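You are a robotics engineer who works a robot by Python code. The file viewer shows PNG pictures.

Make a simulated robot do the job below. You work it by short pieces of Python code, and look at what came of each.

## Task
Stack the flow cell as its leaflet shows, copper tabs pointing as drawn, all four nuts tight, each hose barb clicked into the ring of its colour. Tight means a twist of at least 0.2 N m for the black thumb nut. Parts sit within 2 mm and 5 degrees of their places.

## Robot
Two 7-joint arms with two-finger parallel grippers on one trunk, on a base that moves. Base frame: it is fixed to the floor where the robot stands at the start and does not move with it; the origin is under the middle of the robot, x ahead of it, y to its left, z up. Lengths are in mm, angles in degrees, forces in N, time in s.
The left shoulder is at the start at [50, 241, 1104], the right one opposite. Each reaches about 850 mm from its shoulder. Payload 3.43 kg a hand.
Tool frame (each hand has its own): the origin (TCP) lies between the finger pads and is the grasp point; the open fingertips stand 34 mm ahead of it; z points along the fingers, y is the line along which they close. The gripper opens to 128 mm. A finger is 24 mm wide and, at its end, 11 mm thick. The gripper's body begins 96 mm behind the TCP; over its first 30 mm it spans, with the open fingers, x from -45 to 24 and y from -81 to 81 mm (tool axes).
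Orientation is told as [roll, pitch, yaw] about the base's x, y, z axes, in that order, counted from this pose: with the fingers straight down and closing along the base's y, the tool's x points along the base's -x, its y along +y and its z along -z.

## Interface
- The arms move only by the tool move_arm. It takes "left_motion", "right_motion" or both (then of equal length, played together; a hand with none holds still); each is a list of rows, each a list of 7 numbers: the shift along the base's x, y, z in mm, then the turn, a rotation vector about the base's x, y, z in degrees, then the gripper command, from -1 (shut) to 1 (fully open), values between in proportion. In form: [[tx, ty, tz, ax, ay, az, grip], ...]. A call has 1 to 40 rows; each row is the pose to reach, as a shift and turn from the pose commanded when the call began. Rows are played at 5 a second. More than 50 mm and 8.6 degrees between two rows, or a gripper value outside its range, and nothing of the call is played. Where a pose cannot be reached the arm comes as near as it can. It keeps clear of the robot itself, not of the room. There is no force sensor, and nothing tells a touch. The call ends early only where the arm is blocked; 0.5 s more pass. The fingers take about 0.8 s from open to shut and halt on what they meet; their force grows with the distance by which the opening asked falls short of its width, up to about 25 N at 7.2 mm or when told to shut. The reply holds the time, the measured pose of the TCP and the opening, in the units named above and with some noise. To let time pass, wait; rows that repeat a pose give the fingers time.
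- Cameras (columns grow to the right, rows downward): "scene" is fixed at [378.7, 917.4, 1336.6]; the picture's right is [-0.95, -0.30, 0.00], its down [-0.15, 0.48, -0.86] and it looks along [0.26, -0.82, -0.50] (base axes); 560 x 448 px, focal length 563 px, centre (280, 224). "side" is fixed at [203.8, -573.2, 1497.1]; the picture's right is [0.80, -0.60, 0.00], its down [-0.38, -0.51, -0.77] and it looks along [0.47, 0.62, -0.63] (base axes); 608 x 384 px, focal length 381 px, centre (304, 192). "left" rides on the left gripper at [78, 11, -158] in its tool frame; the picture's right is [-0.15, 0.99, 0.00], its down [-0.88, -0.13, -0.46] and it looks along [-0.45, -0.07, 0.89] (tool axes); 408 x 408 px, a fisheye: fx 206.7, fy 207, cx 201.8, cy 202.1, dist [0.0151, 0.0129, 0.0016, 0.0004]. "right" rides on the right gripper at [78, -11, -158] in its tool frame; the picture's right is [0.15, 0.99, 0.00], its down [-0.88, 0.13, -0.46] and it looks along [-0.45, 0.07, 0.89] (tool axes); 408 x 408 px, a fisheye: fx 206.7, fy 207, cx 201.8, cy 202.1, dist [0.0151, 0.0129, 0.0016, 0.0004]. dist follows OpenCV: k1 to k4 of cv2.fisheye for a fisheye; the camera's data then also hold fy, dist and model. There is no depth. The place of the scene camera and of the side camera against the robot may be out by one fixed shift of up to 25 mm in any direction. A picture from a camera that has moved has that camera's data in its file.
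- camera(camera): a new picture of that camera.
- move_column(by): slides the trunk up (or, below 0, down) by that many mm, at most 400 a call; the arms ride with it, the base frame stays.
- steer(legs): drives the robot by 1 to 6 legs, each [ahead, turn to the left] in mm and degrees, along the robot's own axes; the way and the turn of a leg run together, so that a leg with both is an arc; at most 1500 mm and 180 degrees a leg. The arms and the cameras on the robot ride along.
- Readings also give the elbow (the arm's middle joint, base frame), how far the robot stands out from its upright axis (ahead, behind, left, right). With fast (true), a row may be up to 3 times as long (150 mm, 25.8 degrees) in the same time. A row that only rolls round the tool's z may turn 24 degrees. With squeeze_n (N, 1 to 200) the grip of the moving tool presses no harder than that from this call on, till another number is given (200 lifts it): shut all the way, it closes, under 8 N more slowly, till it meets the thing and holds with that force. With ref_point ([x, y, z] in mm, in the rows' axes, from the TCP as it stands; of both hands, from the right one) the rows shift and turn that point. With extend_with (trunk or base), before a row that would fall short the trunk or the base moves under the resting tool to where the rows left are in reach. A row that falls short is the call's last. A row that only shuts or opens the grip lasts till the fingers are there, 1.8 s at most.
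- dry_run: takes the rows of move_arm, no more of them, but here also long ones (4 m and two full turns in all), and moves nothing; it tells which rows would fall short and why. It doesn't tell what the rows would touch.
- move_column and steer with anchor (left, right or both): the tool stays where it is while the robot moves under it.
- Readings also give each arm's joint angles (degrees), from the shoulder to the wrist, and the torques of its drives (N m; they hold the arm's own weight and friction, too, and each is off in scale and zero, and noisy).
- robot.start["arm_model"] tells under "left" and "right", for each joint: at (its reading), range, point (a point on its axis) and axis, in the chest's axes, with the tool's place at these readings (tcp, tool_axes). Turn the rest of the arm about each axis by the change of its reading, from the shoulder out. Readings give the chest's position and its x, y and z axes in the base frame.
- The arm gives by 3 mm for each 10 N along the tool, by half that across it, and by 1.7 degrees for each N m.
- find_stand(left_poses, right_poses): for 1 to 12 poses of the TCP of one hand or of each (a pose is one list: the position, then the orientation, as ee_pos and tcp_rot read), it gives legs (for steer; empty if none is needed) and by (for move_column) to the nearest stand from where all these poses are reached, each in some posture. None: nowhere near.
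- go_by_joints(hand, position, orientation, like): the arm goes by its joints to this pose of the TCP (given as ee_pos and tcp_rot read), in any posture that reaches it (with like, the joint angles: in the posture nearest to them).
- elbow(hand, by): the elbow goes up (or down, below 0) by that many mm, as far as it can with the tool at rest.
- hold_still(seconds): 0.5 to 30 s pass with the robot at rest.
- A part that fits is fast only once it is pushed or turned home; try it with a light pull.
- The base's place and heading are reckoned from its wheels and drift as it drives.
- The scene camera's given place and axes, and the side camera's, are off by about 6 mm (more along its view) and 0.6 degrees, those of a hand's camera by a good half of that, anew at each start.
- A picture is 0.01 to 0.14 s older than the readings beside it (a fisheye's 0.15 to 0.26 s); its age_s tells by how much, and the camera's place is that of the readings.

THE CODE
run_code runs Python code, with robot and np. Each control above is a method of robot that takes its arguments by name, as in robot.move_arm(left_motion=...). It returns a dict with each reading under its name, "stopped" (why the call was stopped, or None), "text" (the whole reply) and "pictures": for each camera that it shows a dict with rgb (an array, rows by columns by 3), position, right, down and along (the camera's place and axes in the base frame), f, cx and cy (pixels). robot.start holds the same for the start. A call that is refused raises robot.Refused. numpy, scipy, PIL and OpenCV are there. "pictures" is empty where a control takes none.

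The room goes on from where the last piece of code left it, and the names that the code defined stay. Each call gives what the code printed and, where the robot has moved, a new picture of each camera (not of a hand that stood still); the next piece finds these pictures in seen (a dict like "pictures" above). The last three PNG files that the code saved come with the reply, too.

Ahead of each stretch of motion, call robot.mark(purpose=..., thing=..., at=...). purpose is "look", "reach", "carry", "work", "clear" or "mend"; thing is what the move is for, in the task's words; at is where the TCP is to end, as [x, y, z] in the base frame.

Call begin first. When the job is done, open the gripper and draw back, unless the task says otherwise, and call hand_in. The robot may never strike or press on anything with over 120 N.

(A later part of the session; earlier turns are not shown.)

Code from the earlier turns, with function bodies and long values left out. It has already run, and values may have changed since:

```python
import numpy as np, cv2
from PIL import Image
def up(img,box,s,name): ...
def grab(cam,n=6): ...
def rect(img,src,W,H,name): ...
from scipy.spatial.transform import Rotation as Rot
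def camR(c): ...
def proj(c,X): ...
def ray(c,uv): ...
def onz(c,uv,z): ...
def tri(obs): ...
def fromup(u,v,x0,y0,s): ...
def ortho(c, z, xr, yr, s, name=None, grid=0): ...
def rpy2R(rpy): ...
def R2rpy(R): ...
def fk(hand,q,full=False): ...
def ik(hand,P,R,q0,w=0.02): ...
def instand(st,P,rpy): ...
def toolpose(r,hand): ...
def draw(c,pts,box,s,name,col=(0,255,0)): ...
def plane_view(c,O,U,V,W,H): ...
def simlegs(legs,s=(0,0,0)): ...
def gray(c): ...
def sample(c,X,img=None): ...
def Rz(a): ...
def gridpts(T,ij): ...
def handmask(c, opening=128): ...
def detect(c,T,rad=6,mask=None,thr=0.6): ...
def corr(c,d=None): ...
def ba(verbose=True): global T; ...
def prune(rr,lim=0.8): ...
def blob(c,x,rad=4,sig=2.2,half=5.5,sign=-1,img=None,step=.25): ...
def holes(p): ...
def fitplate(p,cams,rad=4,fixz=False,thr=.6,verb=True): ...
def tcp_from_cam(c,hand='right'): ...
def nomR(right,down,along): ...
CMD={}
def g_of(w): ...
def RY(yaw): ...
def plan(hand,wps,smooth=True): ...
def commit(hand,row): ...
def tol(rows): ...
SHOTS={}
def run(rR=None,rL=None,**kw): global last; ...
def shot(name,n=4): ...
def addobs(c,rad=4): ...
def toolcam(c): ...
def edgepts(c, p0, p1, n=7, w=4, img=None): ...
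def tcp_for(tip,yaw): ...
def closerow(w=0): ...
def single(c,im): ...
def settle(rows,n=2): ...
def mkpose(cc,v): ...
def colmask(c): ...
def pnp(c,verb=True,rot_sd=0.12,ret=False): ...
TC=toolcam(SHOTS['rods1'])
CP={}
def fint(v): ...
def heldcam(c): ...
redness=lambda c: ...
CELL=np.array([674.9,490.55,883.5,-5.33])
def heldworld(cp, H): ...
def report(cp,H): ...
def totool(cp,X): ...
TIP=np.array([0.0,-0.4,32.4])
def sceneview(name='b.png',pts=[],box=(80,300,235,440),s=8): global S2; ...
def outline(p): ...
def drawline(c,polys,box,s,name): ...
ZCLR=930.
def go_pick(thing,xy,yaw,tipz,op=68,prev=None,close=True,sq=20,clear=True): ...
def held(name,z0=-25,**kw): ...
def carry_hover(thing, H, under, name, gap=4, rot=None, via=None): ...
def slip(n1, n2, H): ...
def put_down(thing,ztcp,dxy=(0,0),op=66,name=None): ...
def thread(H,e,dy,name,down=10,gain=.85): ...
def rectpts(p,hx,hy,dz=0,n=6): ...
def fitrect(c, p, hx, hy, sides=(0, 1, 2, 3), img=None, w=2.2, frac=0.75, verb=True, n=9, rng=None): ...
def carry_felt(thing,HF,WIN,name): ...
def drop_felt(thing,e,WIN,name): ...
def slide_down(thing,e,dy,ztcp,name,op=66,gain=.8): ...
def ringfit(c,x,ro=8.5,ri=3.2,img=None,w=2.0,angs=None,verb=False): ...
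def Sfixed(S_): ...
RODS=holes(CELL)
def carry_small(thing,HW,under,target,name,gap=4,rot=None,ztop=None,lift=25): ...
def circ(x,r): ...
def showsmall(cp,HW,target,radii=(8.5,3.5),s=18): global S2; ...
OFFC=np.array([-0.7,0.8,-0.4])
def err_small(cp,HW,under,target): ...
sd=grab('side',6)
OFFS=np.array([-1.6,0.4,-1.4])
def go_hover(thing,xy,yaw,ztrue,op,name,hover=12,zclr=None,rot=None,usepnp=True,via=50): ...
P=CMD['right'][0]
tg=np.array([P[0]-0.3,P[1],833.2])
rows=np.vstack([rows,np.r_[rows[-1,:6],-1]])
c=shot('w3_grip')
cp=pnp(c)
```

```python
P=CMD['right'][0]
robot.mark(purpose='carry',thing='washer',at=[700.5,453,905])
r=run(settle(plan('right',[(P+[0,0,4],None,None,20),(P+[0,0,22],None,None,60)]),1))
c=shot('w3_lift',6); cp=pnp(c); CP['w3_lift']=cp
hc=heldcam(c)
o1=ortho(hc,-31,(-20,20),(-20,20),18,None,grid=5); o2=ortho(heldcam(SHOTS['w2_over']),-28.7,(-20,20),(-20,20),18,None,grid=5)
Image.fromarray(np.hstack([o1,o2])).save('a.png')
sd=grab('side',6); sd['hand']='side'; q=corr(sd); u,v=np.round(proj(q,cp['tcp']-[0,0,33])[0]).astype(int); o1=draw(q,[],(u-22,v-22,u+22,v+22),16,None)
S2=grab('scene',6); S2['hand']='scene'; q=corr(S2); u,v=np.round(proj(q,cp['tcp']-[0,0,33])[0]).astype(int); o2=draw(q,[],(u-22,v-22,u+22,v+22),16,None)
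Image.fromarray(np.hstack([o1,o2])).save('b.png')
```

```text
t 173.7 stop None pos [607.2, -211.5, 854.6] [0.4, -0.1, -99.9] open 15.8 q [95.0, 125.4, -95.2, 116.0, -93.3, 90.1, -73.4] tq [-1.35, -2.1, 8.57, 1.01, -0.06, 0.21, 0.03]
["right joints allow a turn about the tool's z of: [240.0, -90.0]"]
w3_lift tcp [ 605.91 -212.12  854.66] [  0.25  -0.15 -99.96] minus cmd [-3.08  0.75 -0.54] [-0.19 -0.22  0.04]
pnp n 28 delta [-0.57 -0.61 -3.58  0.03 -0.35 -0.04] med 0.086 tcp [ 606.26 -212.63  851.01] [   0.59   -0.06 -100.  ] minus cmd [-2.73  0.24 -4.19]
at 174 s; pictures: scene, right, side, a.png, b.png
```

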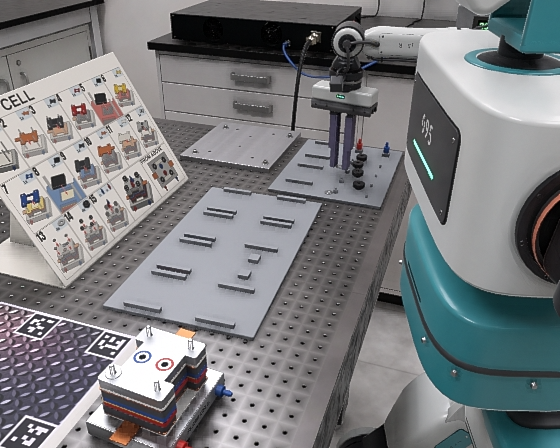

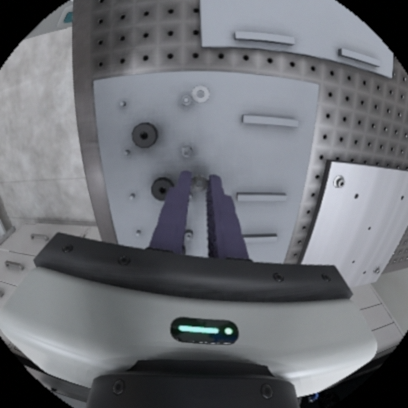

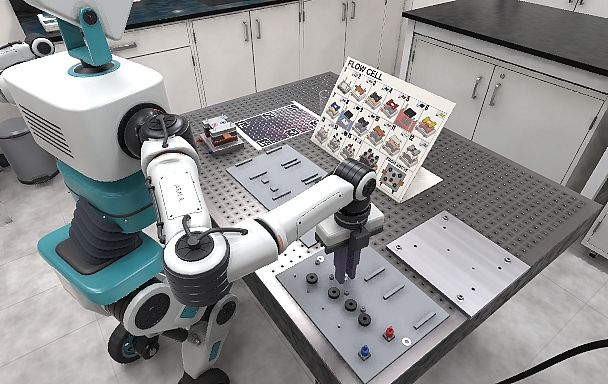

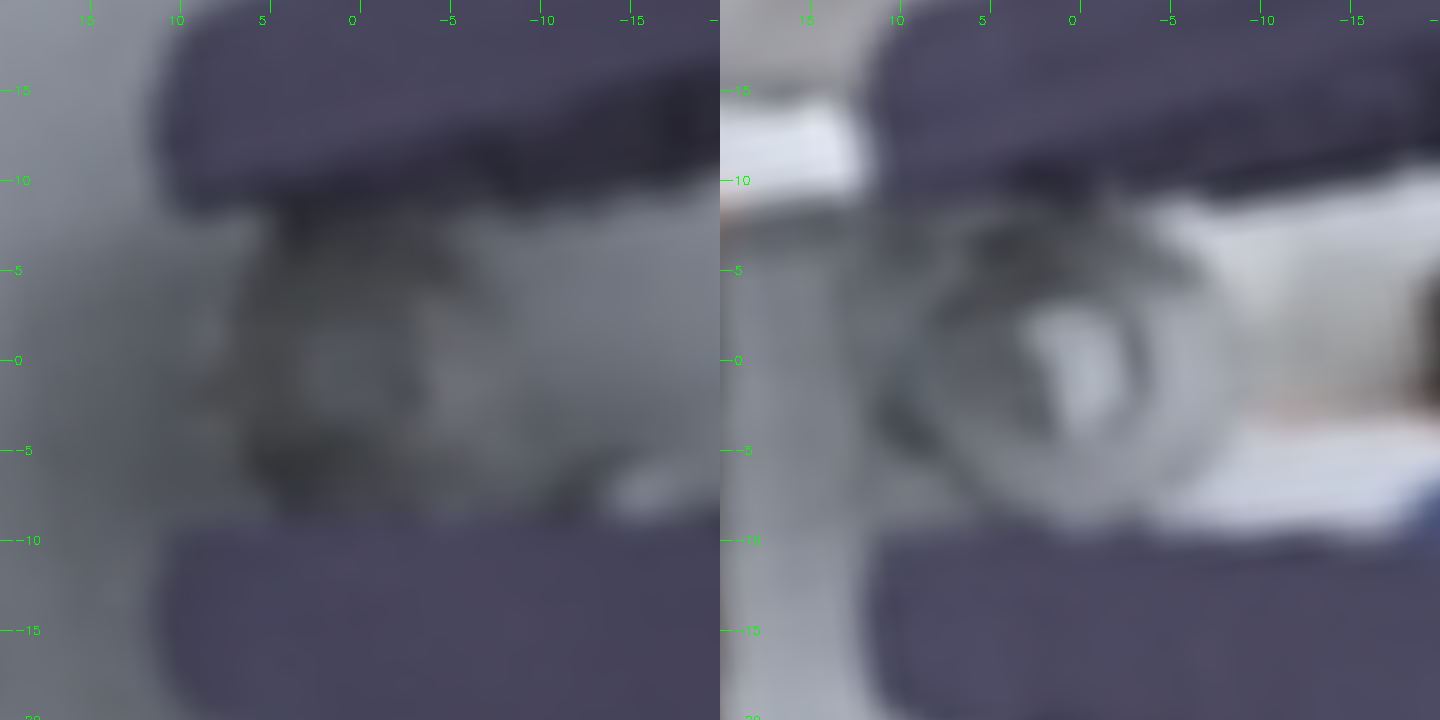

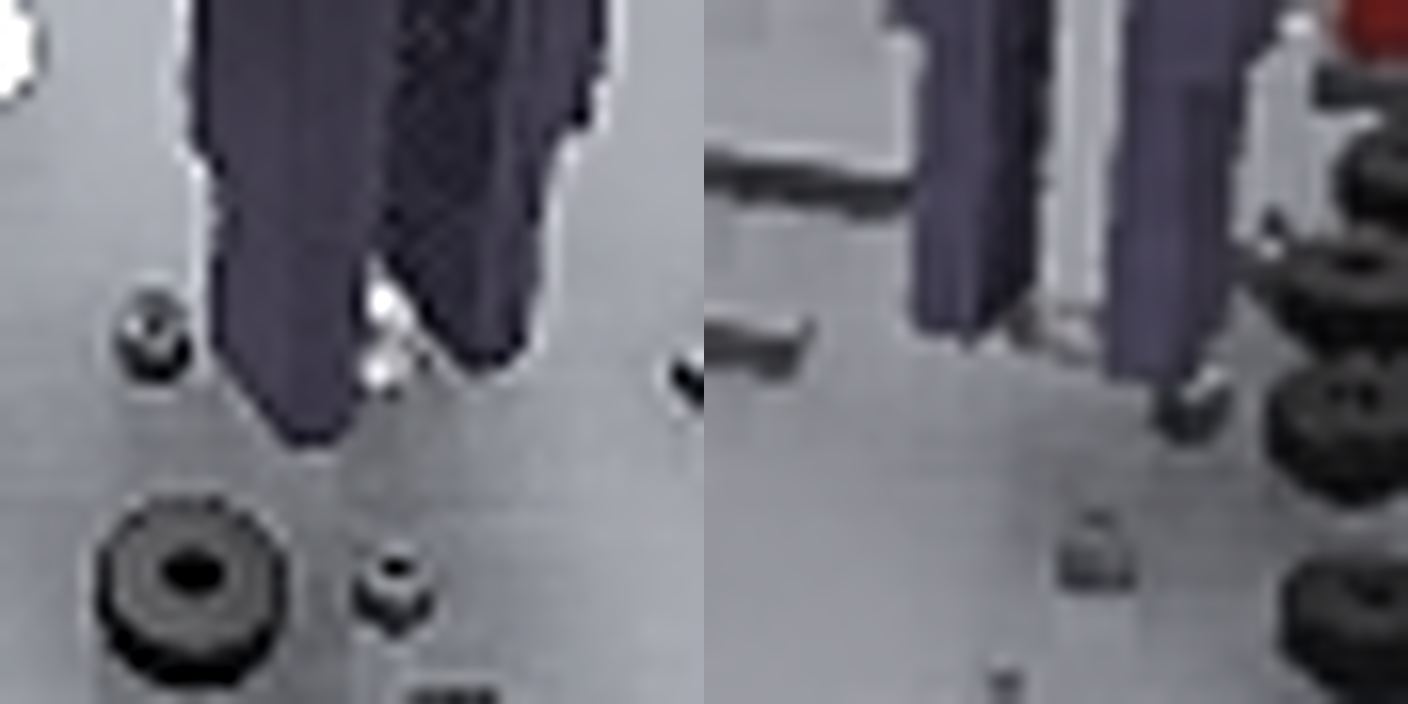

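```python
def carry2(thing,HW,under,target,name,gap=4,rot=None,ztop=None,lift=0,offc=None):
    P=CMD['right'][0]; oc=OFFC if offc is None else np.asarray(offc)
    Rn=RY(-90+CELL[3]) if rot is None else rot
    Rw=(Rn if np.shape(Rn)==(3,3) else Rot.from_rotvec(Rn,degrees=True).as_matrix()@CMD['right'][1])@RY(-90).T
    tg=np.r_[target[:2],target[2]+gap+under]-Rw@np.r_[HW[:2],0]-oc
    robot.mark(purpose='carry',thing=thing,at=tg.tolist())
    d=tg[:2]-P[:2]; d/=np.linalg.norm(d)
    zc=max(tg[2]+12,ztop or 0)
    wps=([(P+[0,0,lift],None,None,70)] if lift else [])+[(P+np.r_[d*20,lift+30],None,None,120),(np.r_[tg[:2]-d*150,zc+3],Rn,None,230),(np.r_[tg[:2]-d*15,zc],None,None,160),(np.r_[tg[:2],zc-4],None,None,70),(tg,None,None,25 if zc-4-tg[2]<10 else 45)]
    r=run(settle(plan('right',wps),2))
    c=shot(name); cp=pnp(c); CP[name]=cp
    return err_small(cp,HW,under,target),cp
HW=np.array([-0.45,0.0,-30.5])
e,cp=carry2('washer',HW,32.0,RODS[2],'w3_over',gap=3.5,offc=[-0.3,0.8,-0.6])
showsmall(cp,HW,RODS[2])
```

```text
t 179.0 stop None pos [700.5, 453.3, 919.6] [0.2, 0.0, -95.2] open 15.8 q [96.8, 4.4, -89.0, 79.4, -83.7, 92.7, 6.5] tq [11.65, 1.1, 8.69, -0.09, -0.04, 0.12, -0.05]
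["right joints allow a turn about the tool's z of: [170.0, -170.0]"]
w3_over tcp [699.57 454.44 919.99] [  0.2   -0.04 -95.27] minus cmd [-1.7   2.28  0.39] [-0.05 -0.2   0.06]
pnp n 102 delta [ 1.12 -0.06 -0.56 -0.3   0.19  0.05] med 0.083 tcp [700.24 453.55 919.82] [  0.04  -0.35 -95.22] minus cmd [-1.03  1.39  0.22]
underside minus target [-0.73  0.39  4.32]
at 179 s; pictures: scene, right, side, a.png, b.png
```

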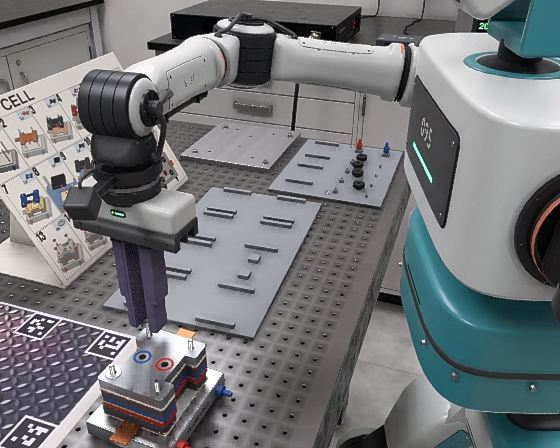

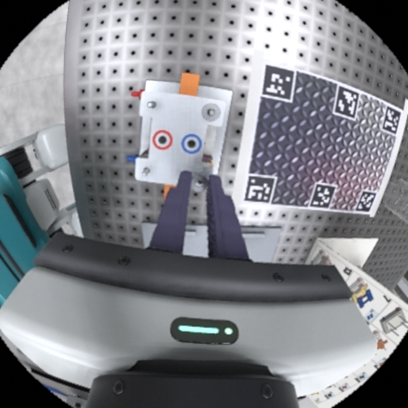

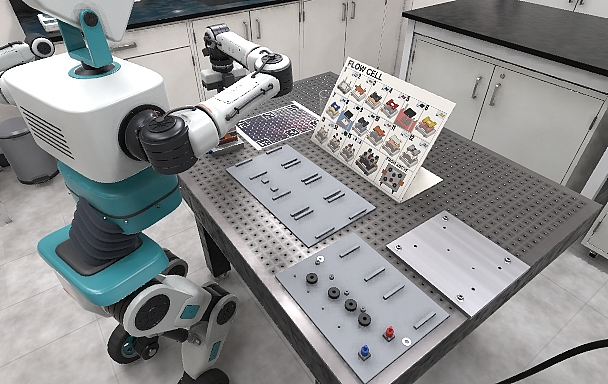

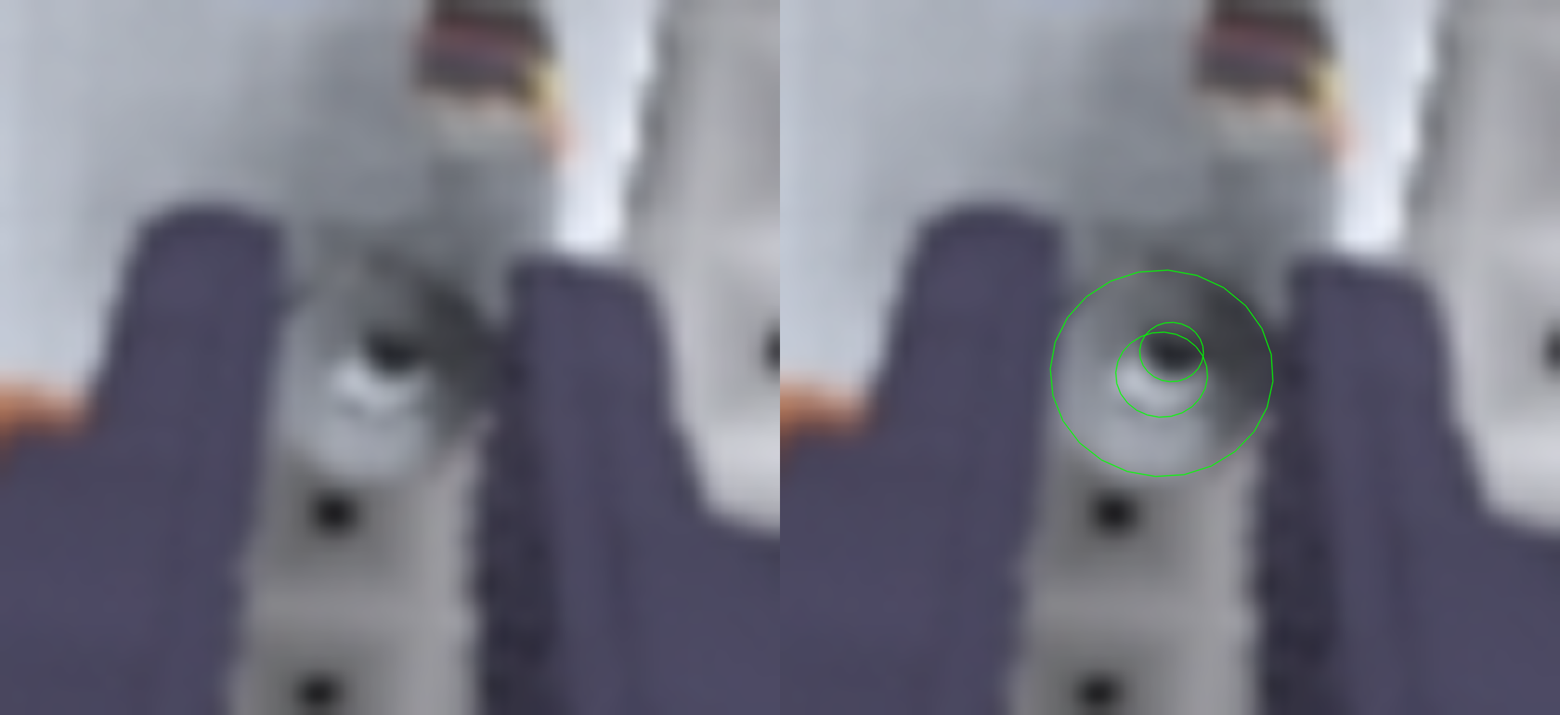

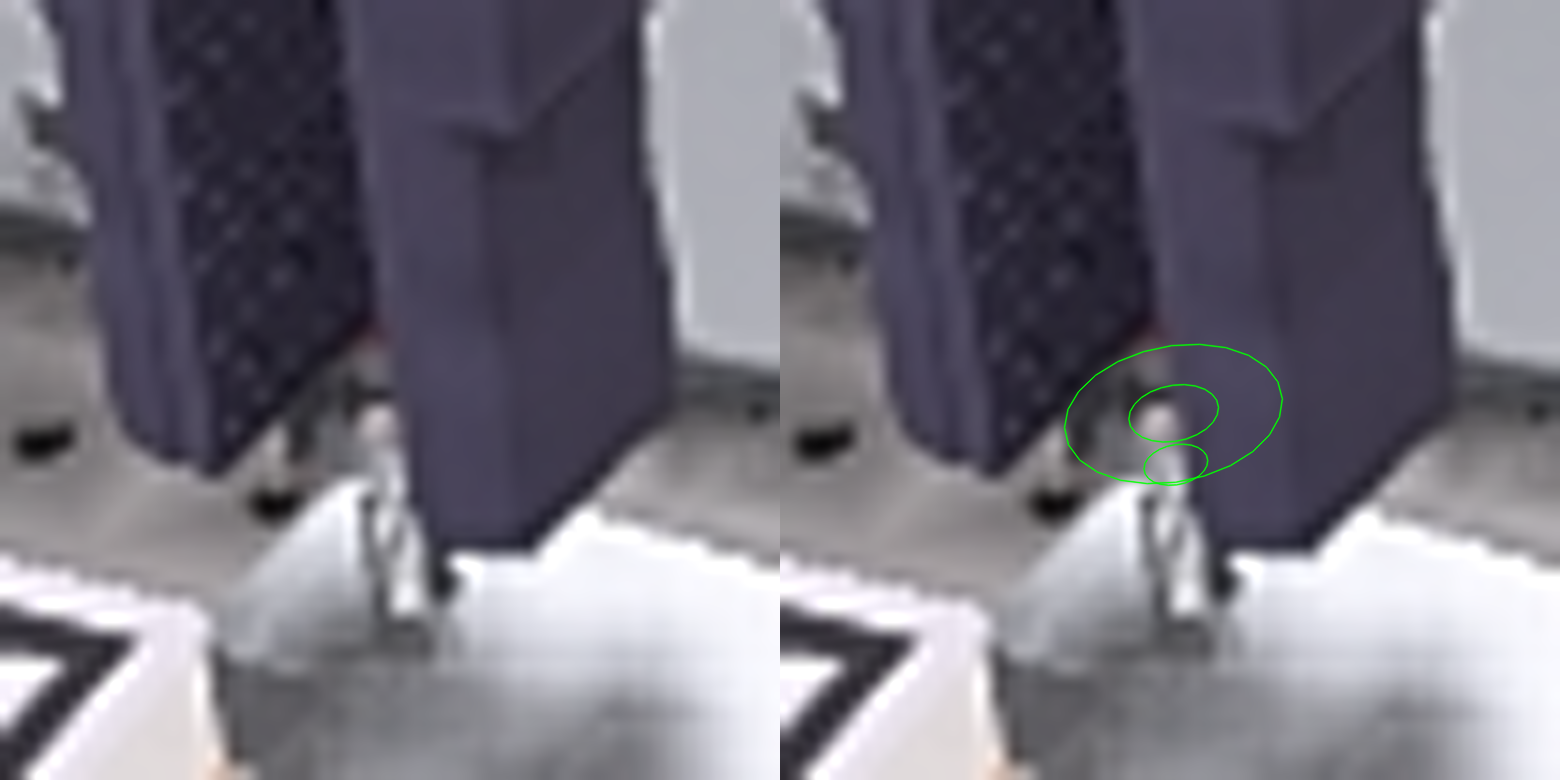

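```python
def lower_on(thing,e,cp,ztrue,name,gain=0.85,first=2.0,v=25):
    P=CMD['right'][0]; q=P-np.r_[gain*e[:2],0]; tg=np.r_[q[:2],ztrue+0.55]
    robot.mark(purpose='carry',thing=thing,at=tg.tolist())
    r=run(settle(plan('right',[(q-[0,0,first],None,None,12),(q-[0,0,e[2]+2],None,None,15),(tg,None,None,v)]),1))
    c=shot(name); cp=pnp(c); CP[name]=cp; return cp
cp=lower_on('washer',e,cp,903.3,'w3_down')
e=err_small(cp,HW,32,RODS[2]); showsmall(cp,HW,RODS[2])
```

```text
t 180.7 stop None pos [701.5, 453.3, 903.5] [0.2, 0.1, -95.1] open 15.9 q [95.3, 4.7, -90.1, 80.0, -85.0, 91.2, 6.7] tq [11.69, 1.33, 8.55, -0.15, 0.05, 0.16, -0.03]
["right joints allow a turn about the tool's z of: [170.0, -170.0]"]
w3_down tcp [700.43 453.23 903.  ] [  0.26   0.04 -95.29] minus cmd [-1.46  1.4  -0.85] [ 0.01 -0.26  0.04]
pnp n 96 delta [ 1.4   0.92  0.8  -0.34  0.22  0.07] med 0.086 tcp [701.32 453.22 904.24] [  0.08  -0.32 -95.22] minus cmd [-0.57  1.38  0.39]
underside minus target [  0.38   0.07 -11.26]
at 181 s; pictures: scene, right, side, a.png, b.png
```

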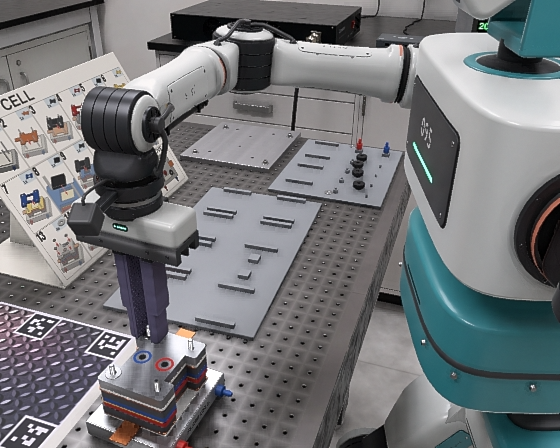

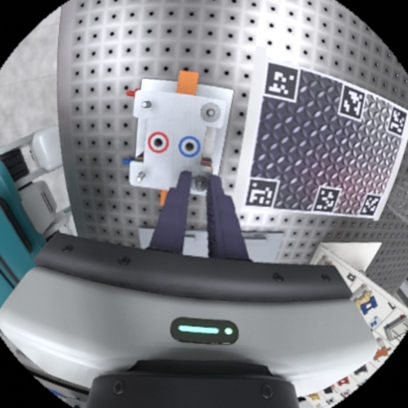

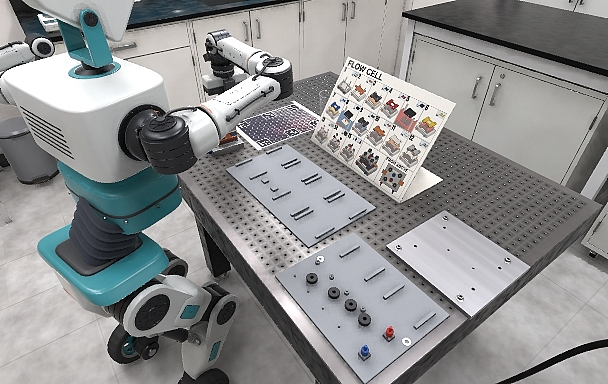

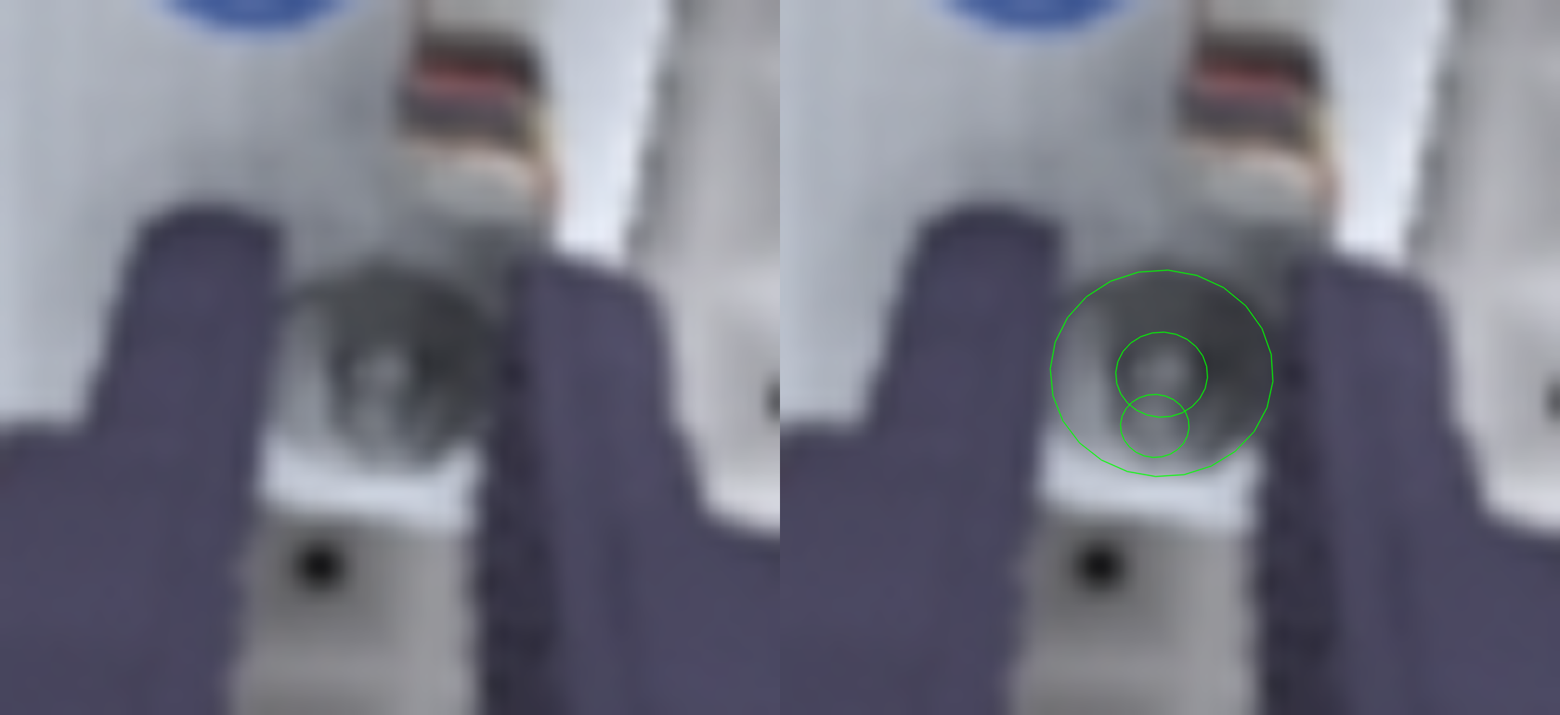

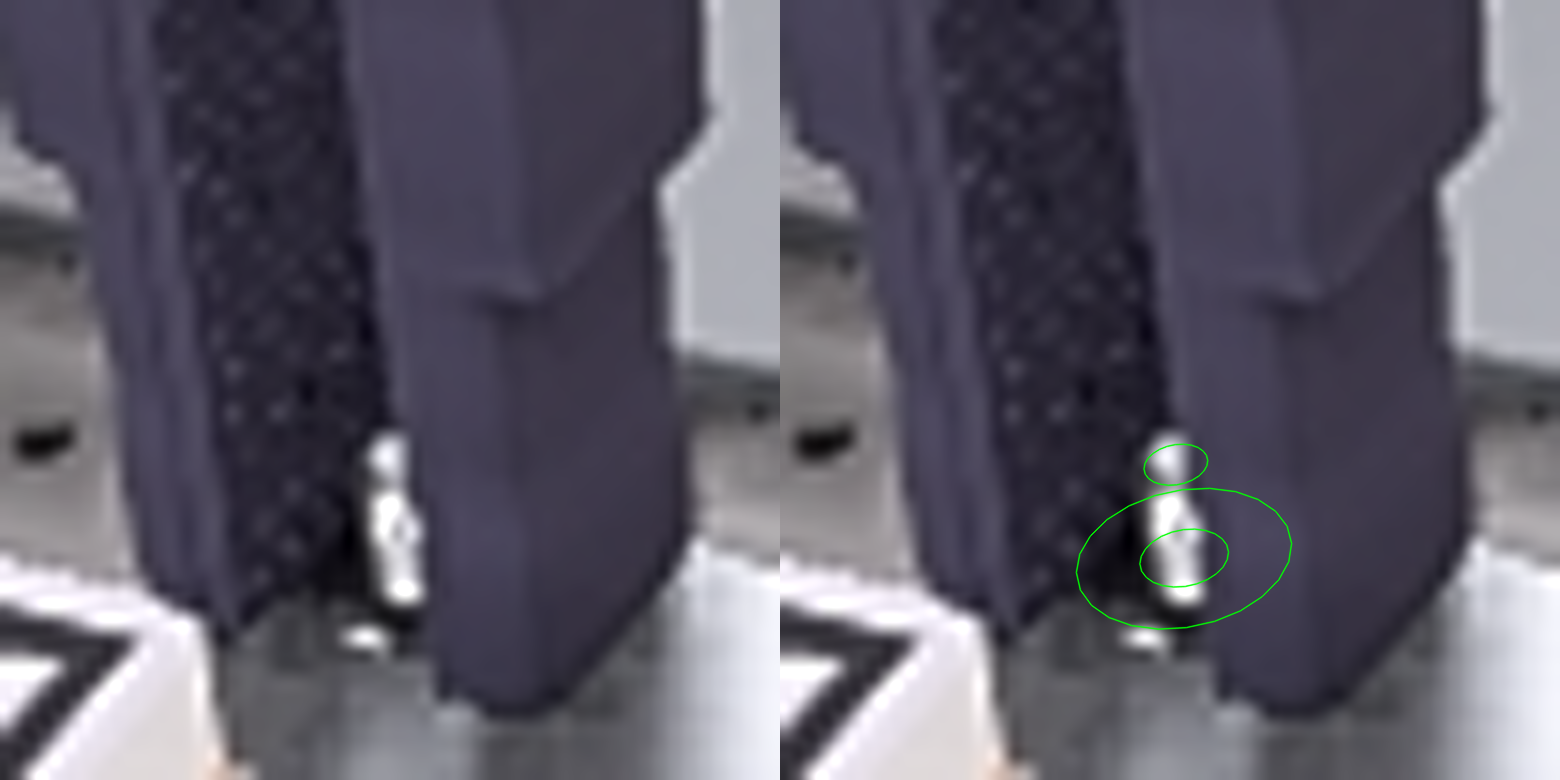

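```python
def release(thing,op,name,box=(160,135,240,215),s=12):
    robot.mark(purpose='clear',thing=thing,at=CMD['right'][0].tolist())
    r=run(np.array([[0,0,0,0,0,0,g_of(op)]]))
    c=shot(name); cp=pnp(c); CP[name]=cp
    draw(c,[],box,s,'a.png'); sceneview(box=(80,305,235,445)); return cp
cp=release('washer',26,'w3_rel')
```

```text
t 181.5 stop None pos [701.1, 451.1, 903.6] [0.1, 0.1, -95.2] open 26.2 q [95.3, 4.9, -90.1, 80.2, -85.0, 91.2, 6.7] tq [11.73, 0.4, 8.62, -0.47, 0.0, 0.18, -0.05]
["right joints allow a turn about the tool's z of: [170.0, -170.0]"]
w3_rel tcp [700.51 452.68 903.37] [  0.15   0.04 -95.23] minus cmd [-1.38  0.85 -0.48] [ 0.03 -0.16  0.1 ]
pnp n 95 delta [ 0.47  0.25 -0.71 -0.31  0.09  0.04] med 0.097 tcp [700.76 452.06 903.07] [  0.09  -0.27 -95.19] minus cmd [-1.12  0.23 -0.78]
at 182 s; pictures: scene, right, side, a.png, b.png
```

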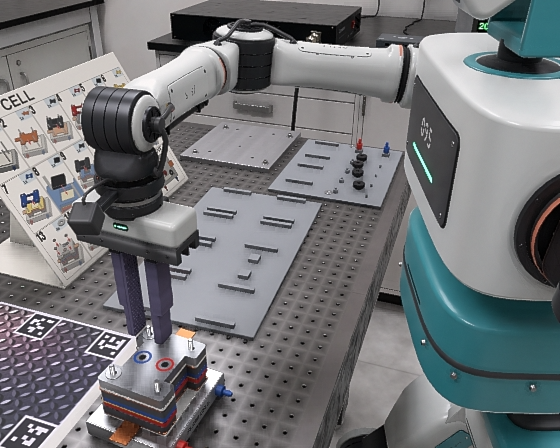

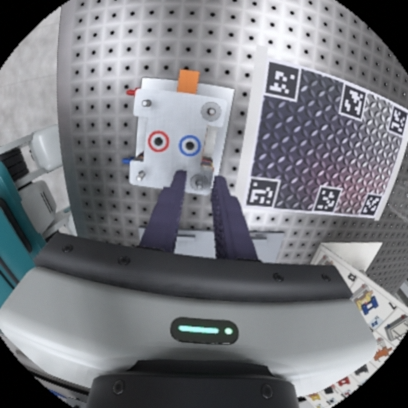

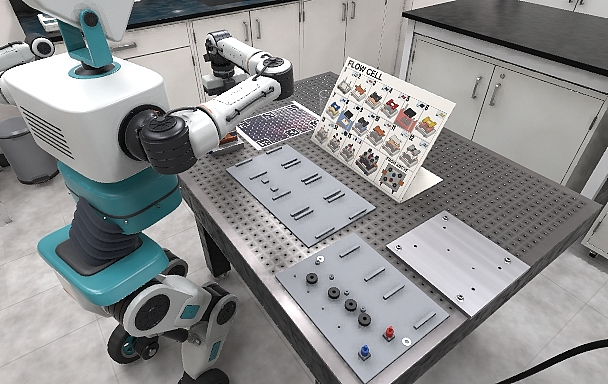

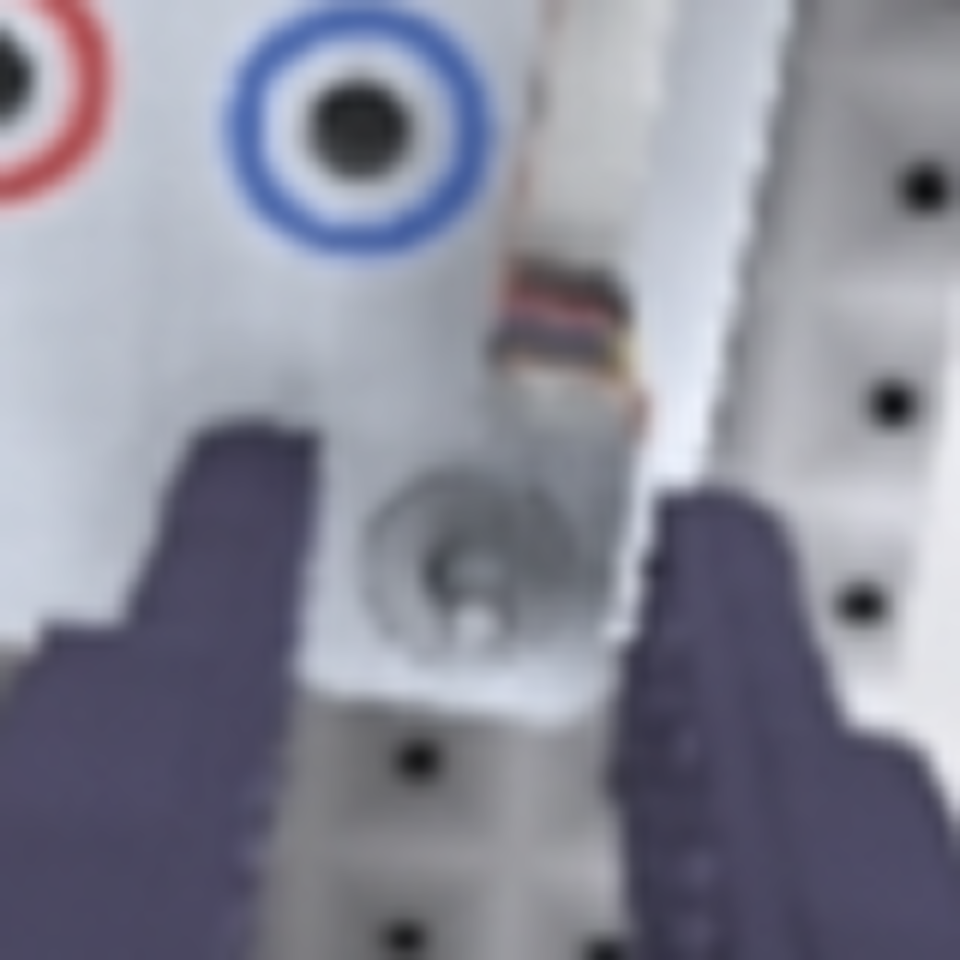

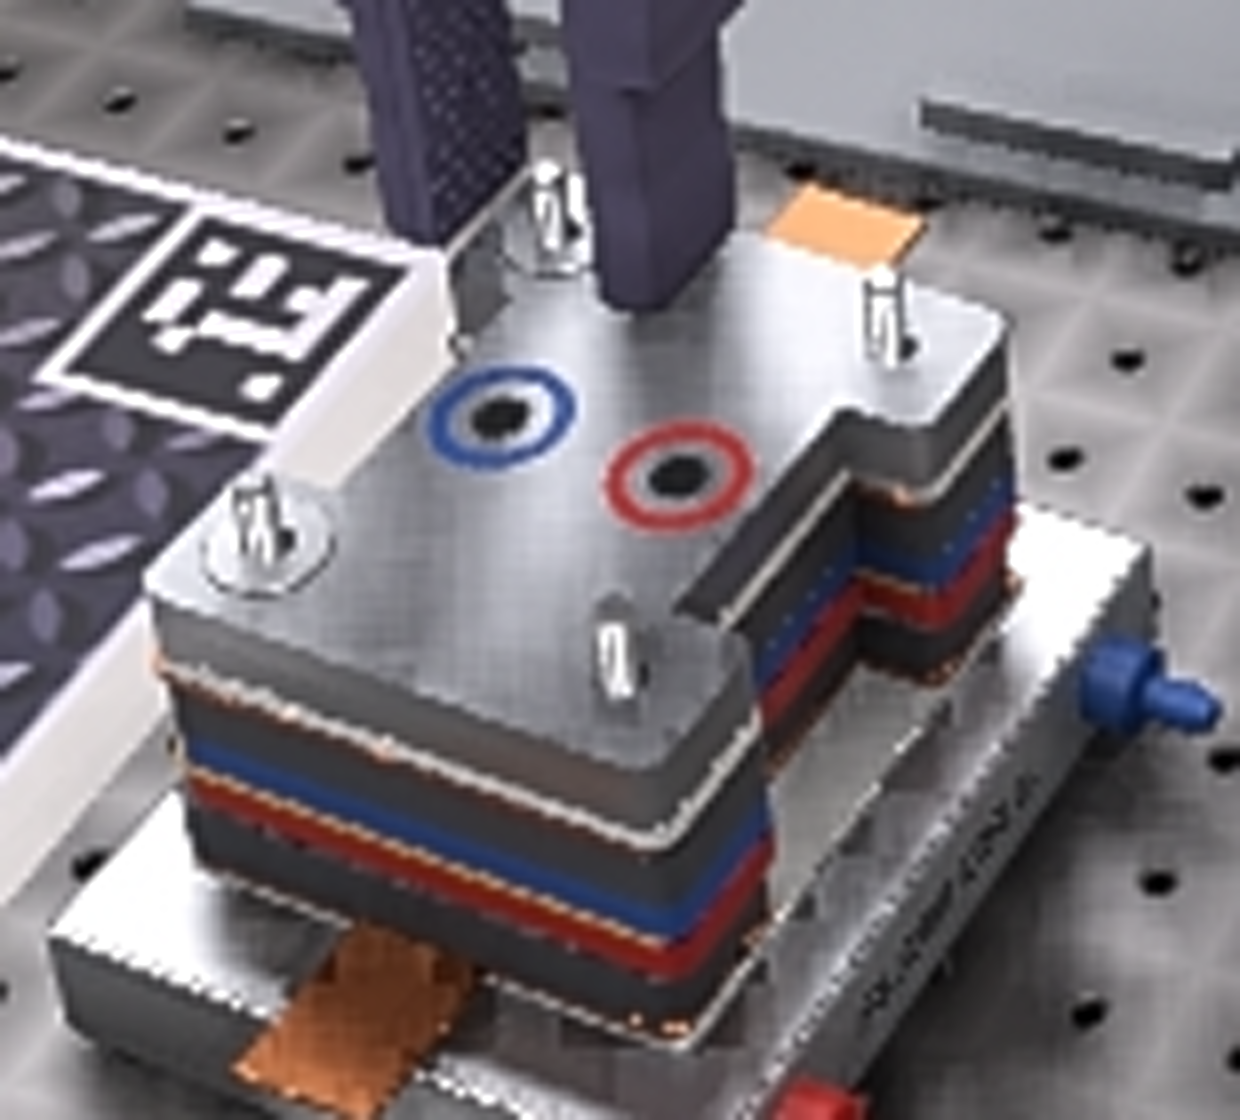

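```python
for k in ['w3_hover','w3_grip','w2_grip']:
    ringfit(CP[k],[610,-126.2,800.8],verb=True,angs=[a for a in range(0,360,10) if not 160<a<250])
OFFS=np.array([-2.0,0.4,-1.4])
tg,cp=go_hover('washer',(609.7,-126.2),-157,832.0,25,'w1_hover',hover=13)
x,ro=ringfit(cp,[610,-126.2,800.8],verb=True,angs=[a for a in range(0,360,10) if not 160<a<250])
ortho(cp,800.8,(570,650),(-170,-85),11,'a.png',grid=10); print('midline',cp['tcp']+cp['Rt']@TIP)
```

```text
ring [ 609.51 -126.06  800.8 ] 8.19 med 0.09
ring [ 609.43 -126.16  800.8 ] 8.2 med 0.08
ring [ 609.61 -126.06  800.8 ] 8.38 med 0.1
t 186.0 stop None pos [611.7, -126.2, 845.4] [0.1, 0.2, -157.0] open 26.2 q [94.0, 120.9, -97.0, 129.2, -94.0, 88.4, 1.5] tq [-0.17, -1.81, 8.05, 0.43, 0.04, 0.22, -0.08]
["right joints allow a turn about the tool's z of: [170.0, -170.0]"]
w1_hover tcp [ 610.88 -126.95  844.81] [   0.19    0.17 -157.05] minus cmd [-0.97  0.01 -1.59] [-0.11 -0.23 -0.05]
pnp n 43 delta [ 3.84 -1.27 -1.11  0.12  0.77  0.2 ] med 0.131 tcp [ 612.7  -128.13  844.52] [  -0.22   -0.49 -156.86] minus cmd [ 0.85 -1.16 -1.88]
ring [ 610.35 -126.32  800.8 ] 8.66 med 0.09
midline [ 612.24 -127.76  812.12]
at 186 s; pictures: scene, right, side, a.png
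```

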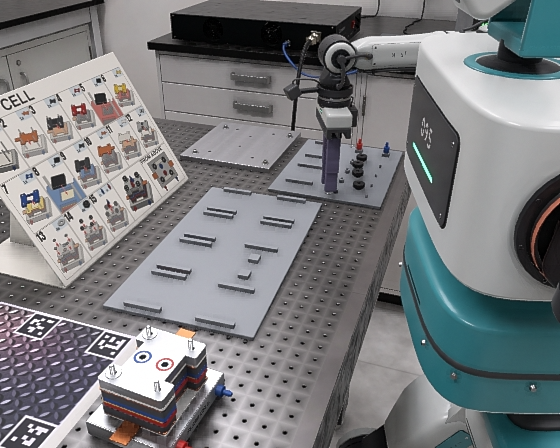

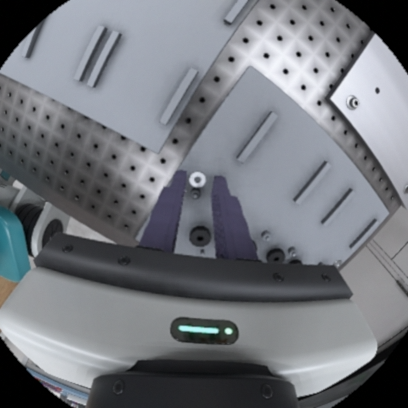

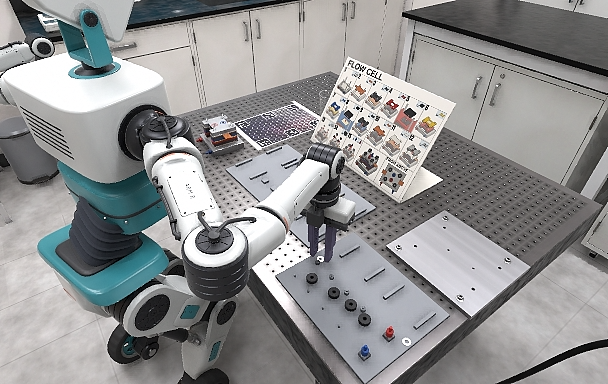

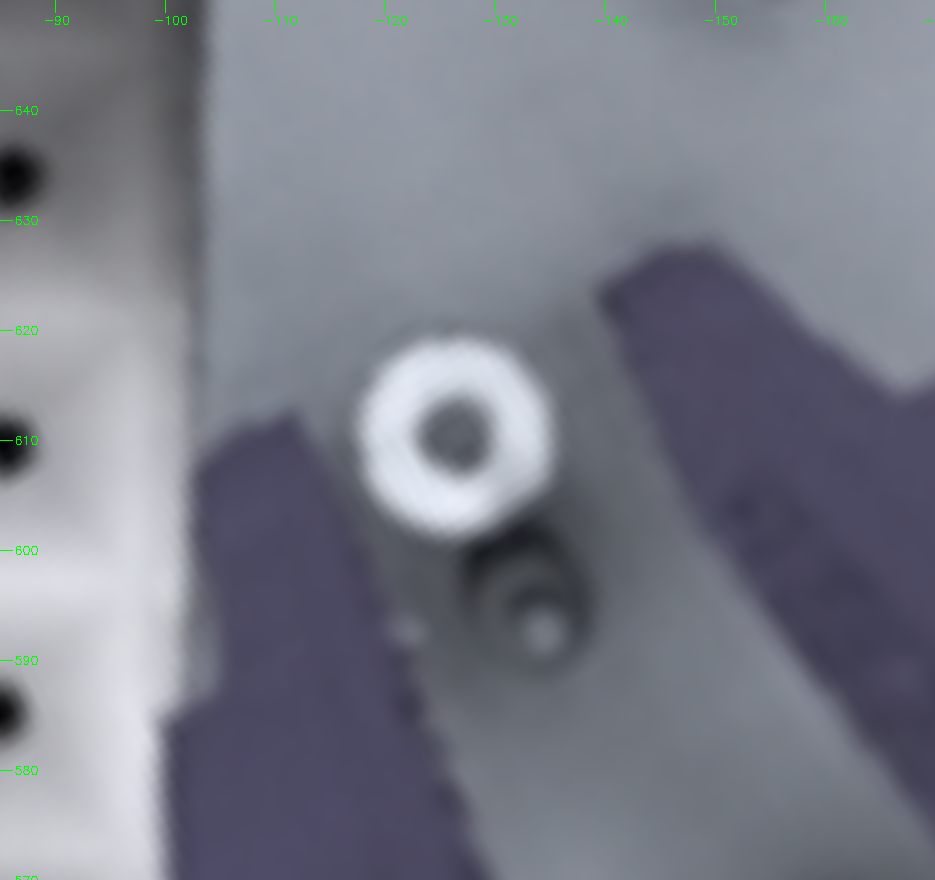

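```python
c=shot('w1_hover2'); cp=pnp(c); CP['w1_hover2']=cp
x,ro=ringfit(cp,[610,-126.2,800.8],verb=True,angs=[a for a in range(0,360,10) if not 160<a<250]); print('midline',cp['tcp']+cp['Rt']@TIP)
cc=corr(c); x2,ro=ringfit(cc,[607.5,-126.2,800.8],verb=True,angs=[a for a in range(0,360,10) if not 160<a<250]); Rt=camR(cc)@camR(TC).T; print(cc['position']-Rt@TC['position']+Rt@TIP)
```

```text
w1_hover2 tcp [ 610.88 -126.95  844.81] [   0.19    0.17 -157.05] minus cmd [-0.97  0.01 -1.59] [-0.11 -0.23 -0.05]
pnp n 44 delta [ 3.85 -1.35 -1.13  0.13  0.77  0.2 ] med 0.13 tcp [ 612.73 -128.16  844.48] [  -0.24   -0.48 -156.85] minus cmd [ 0.87 -1.19 -1.92]
ring [ 610.37 -126.33  800.8 ] 8.67 med 0.09
midline [ 612.26 -127.78  812.08]
ring [ 609.02 -125.28  800.8 ] 8.67 med 0.08
[ 610.86 -126.65  812.41]
at 186 s; pictures: none, as the robot has not moved
```

```python
P=CMD['right'][0]; tg=np.array([P[0]-1.65,P[1]+1.25,833.2])
robot.mark(purpose='reach',thing='washer',at=tg.tolist())
rows=plan('right',[(tg+[0,0,3],None,None,45),(tg,None,None,15)])
rows=np.vstack([rows,np.r_[rows[-1,:6],-1]])
r=run(rows,squeeze_n=12)
c=shot('w1_grip'); cp=pnp(c); CP['w1_grip']=cp
o1=ortho(heldcam(c),-30.5,(-20,20),(-20,20),18,None,grid=5)
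if 14<r['right_opening']<18.5:
    P=CMD['right'][0]
    robot.mark(purpose='carry',thing='washer',at=[649.3,528.1,905])
    r=run(settle(plan('right',[(P+[0,0,4],None,None,20),(P+[0,0,22],None,None,60)]),0))
    c=shot('w1_lift',6)
o2=ortho(heldcam(c),-30.5,(-20,20),(-20,20),18,None,grid=5)
Image.fromarray(np.hstack([o1,o2])).save('a.png')
```

```text
t 188.4 stop None pos [610.9, -124.9, 833.0] [0.2, 0.1, -157.0] open 16.5 q [93.0, 120.8, -99.2, 129.4, -95.6, 85.7, 2.0] tq [-0.24, -0.64, 7.77, 0.97, -0.01, 0.16, -0.05]
["right joints allow a turn about the tool's z of: [170.0, -170.0]"]
w1_grip tcp [ 609.33 -124.72  830.91] [   0.21    0.17 -157.03] minus cmd [-0.88  1.   -2.29] [-0.12 -0.24 -0.03]
pnp n 41 delta [ 4.22 -1.72 -0.26  0.04  0.84  0.12] med 0.143 tcp [ 611.3  -126.46  831.59] [  -0.16   -0.58 -156.91] minus cmd [ 1.1  -0.74 -1.61]
t 189.8 stop None pos [609.2, -124.1, 855.4] [0.1, 0.1, -157.0] open 16.5 q [94.5, 121.1, -94.8, 130.0, -92.5, 90.6, 2.0] tq [-0.47, -1.81, 7.71, 0.36, 0.01, 0.2, 0.01]
["right joints allow a turn about the tool's z of: [170.0, -170.0]"]
w1_lift tcp [ 609.14 -123.24  855.23] [   0.15    0.07 -156.99] minus cmd [-1.07  2.47  0.03] [-0.11 -0.13  0.01]
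at 190 s; pictures: scene, right, side, a.png
```

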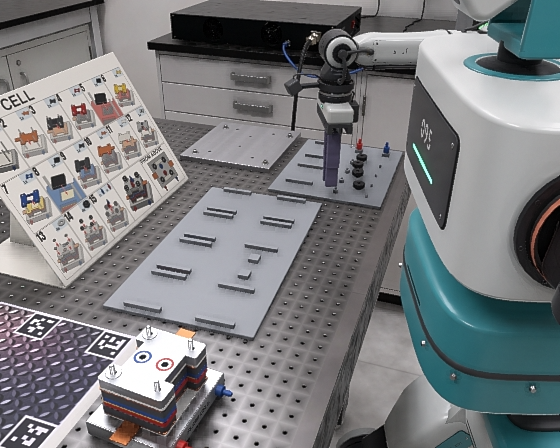

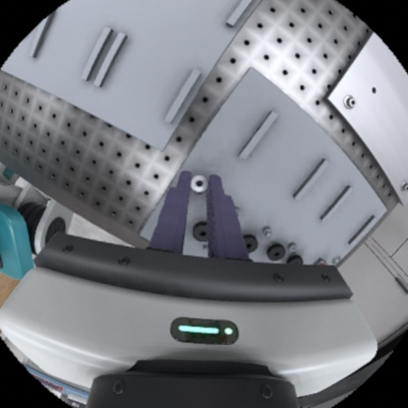

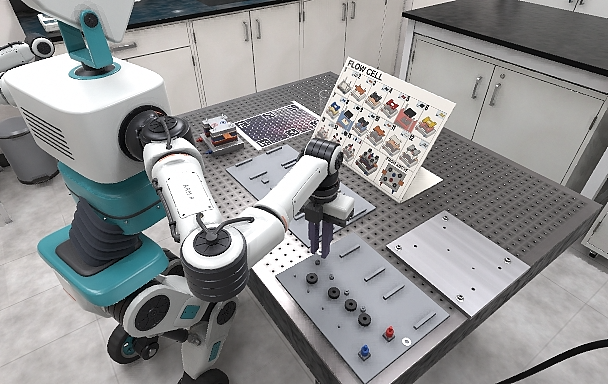

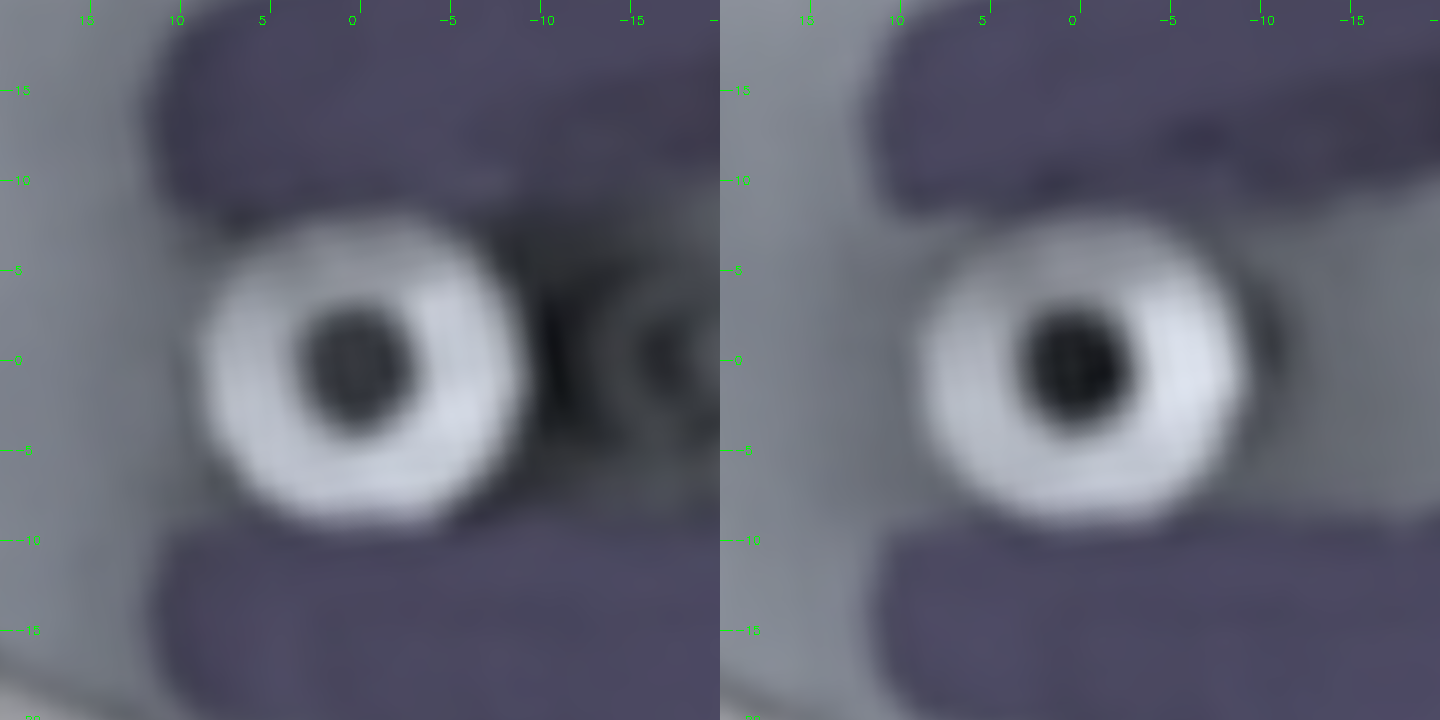

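```python
HW=np.array([-0.45,0.0,-30.5])
e,cp=carry2('washer',HW,32.0,RODS[0],'w1_over',gap=3.5,offc=[-0.5,1.0,-0.3])
showsmall(cp,HW,RODS[0])
```

```text
t 195.1 stop None pos [649.1, 527.4, 916.8] [0.0, 0.0, -95.4] open 16.5 q [96.8, -10.4, -89.4, 68.2, -83.5, 91.9, 10.2] tq [11.39, 1.62, 8.42, -0.17, -0.01, 0.17, -0.01]
["right joints allow a turn about the tool's z of: [160.0, -180.0]"]
w1_over tcp [648.67 528.06 917.96] [ -0.05  -0.05 -95.43] minus cmd [-1.56  1.01 -1.34] [-0.04  0.05 -0.1 ]
pnp n 130 delta [ 1.24  0.75 -0.68 -0.34  0.06  0.08] med 0.079 tcp [649.86 527.86 917.73] [ -0.07  -0.39 -95.34] minus cmd [-0.36  0.81 -1.57]
underside minus target [ 0.08 -0.4   2.23]
at 195 s; pictures: scene, right, side, a.png, b.png
```

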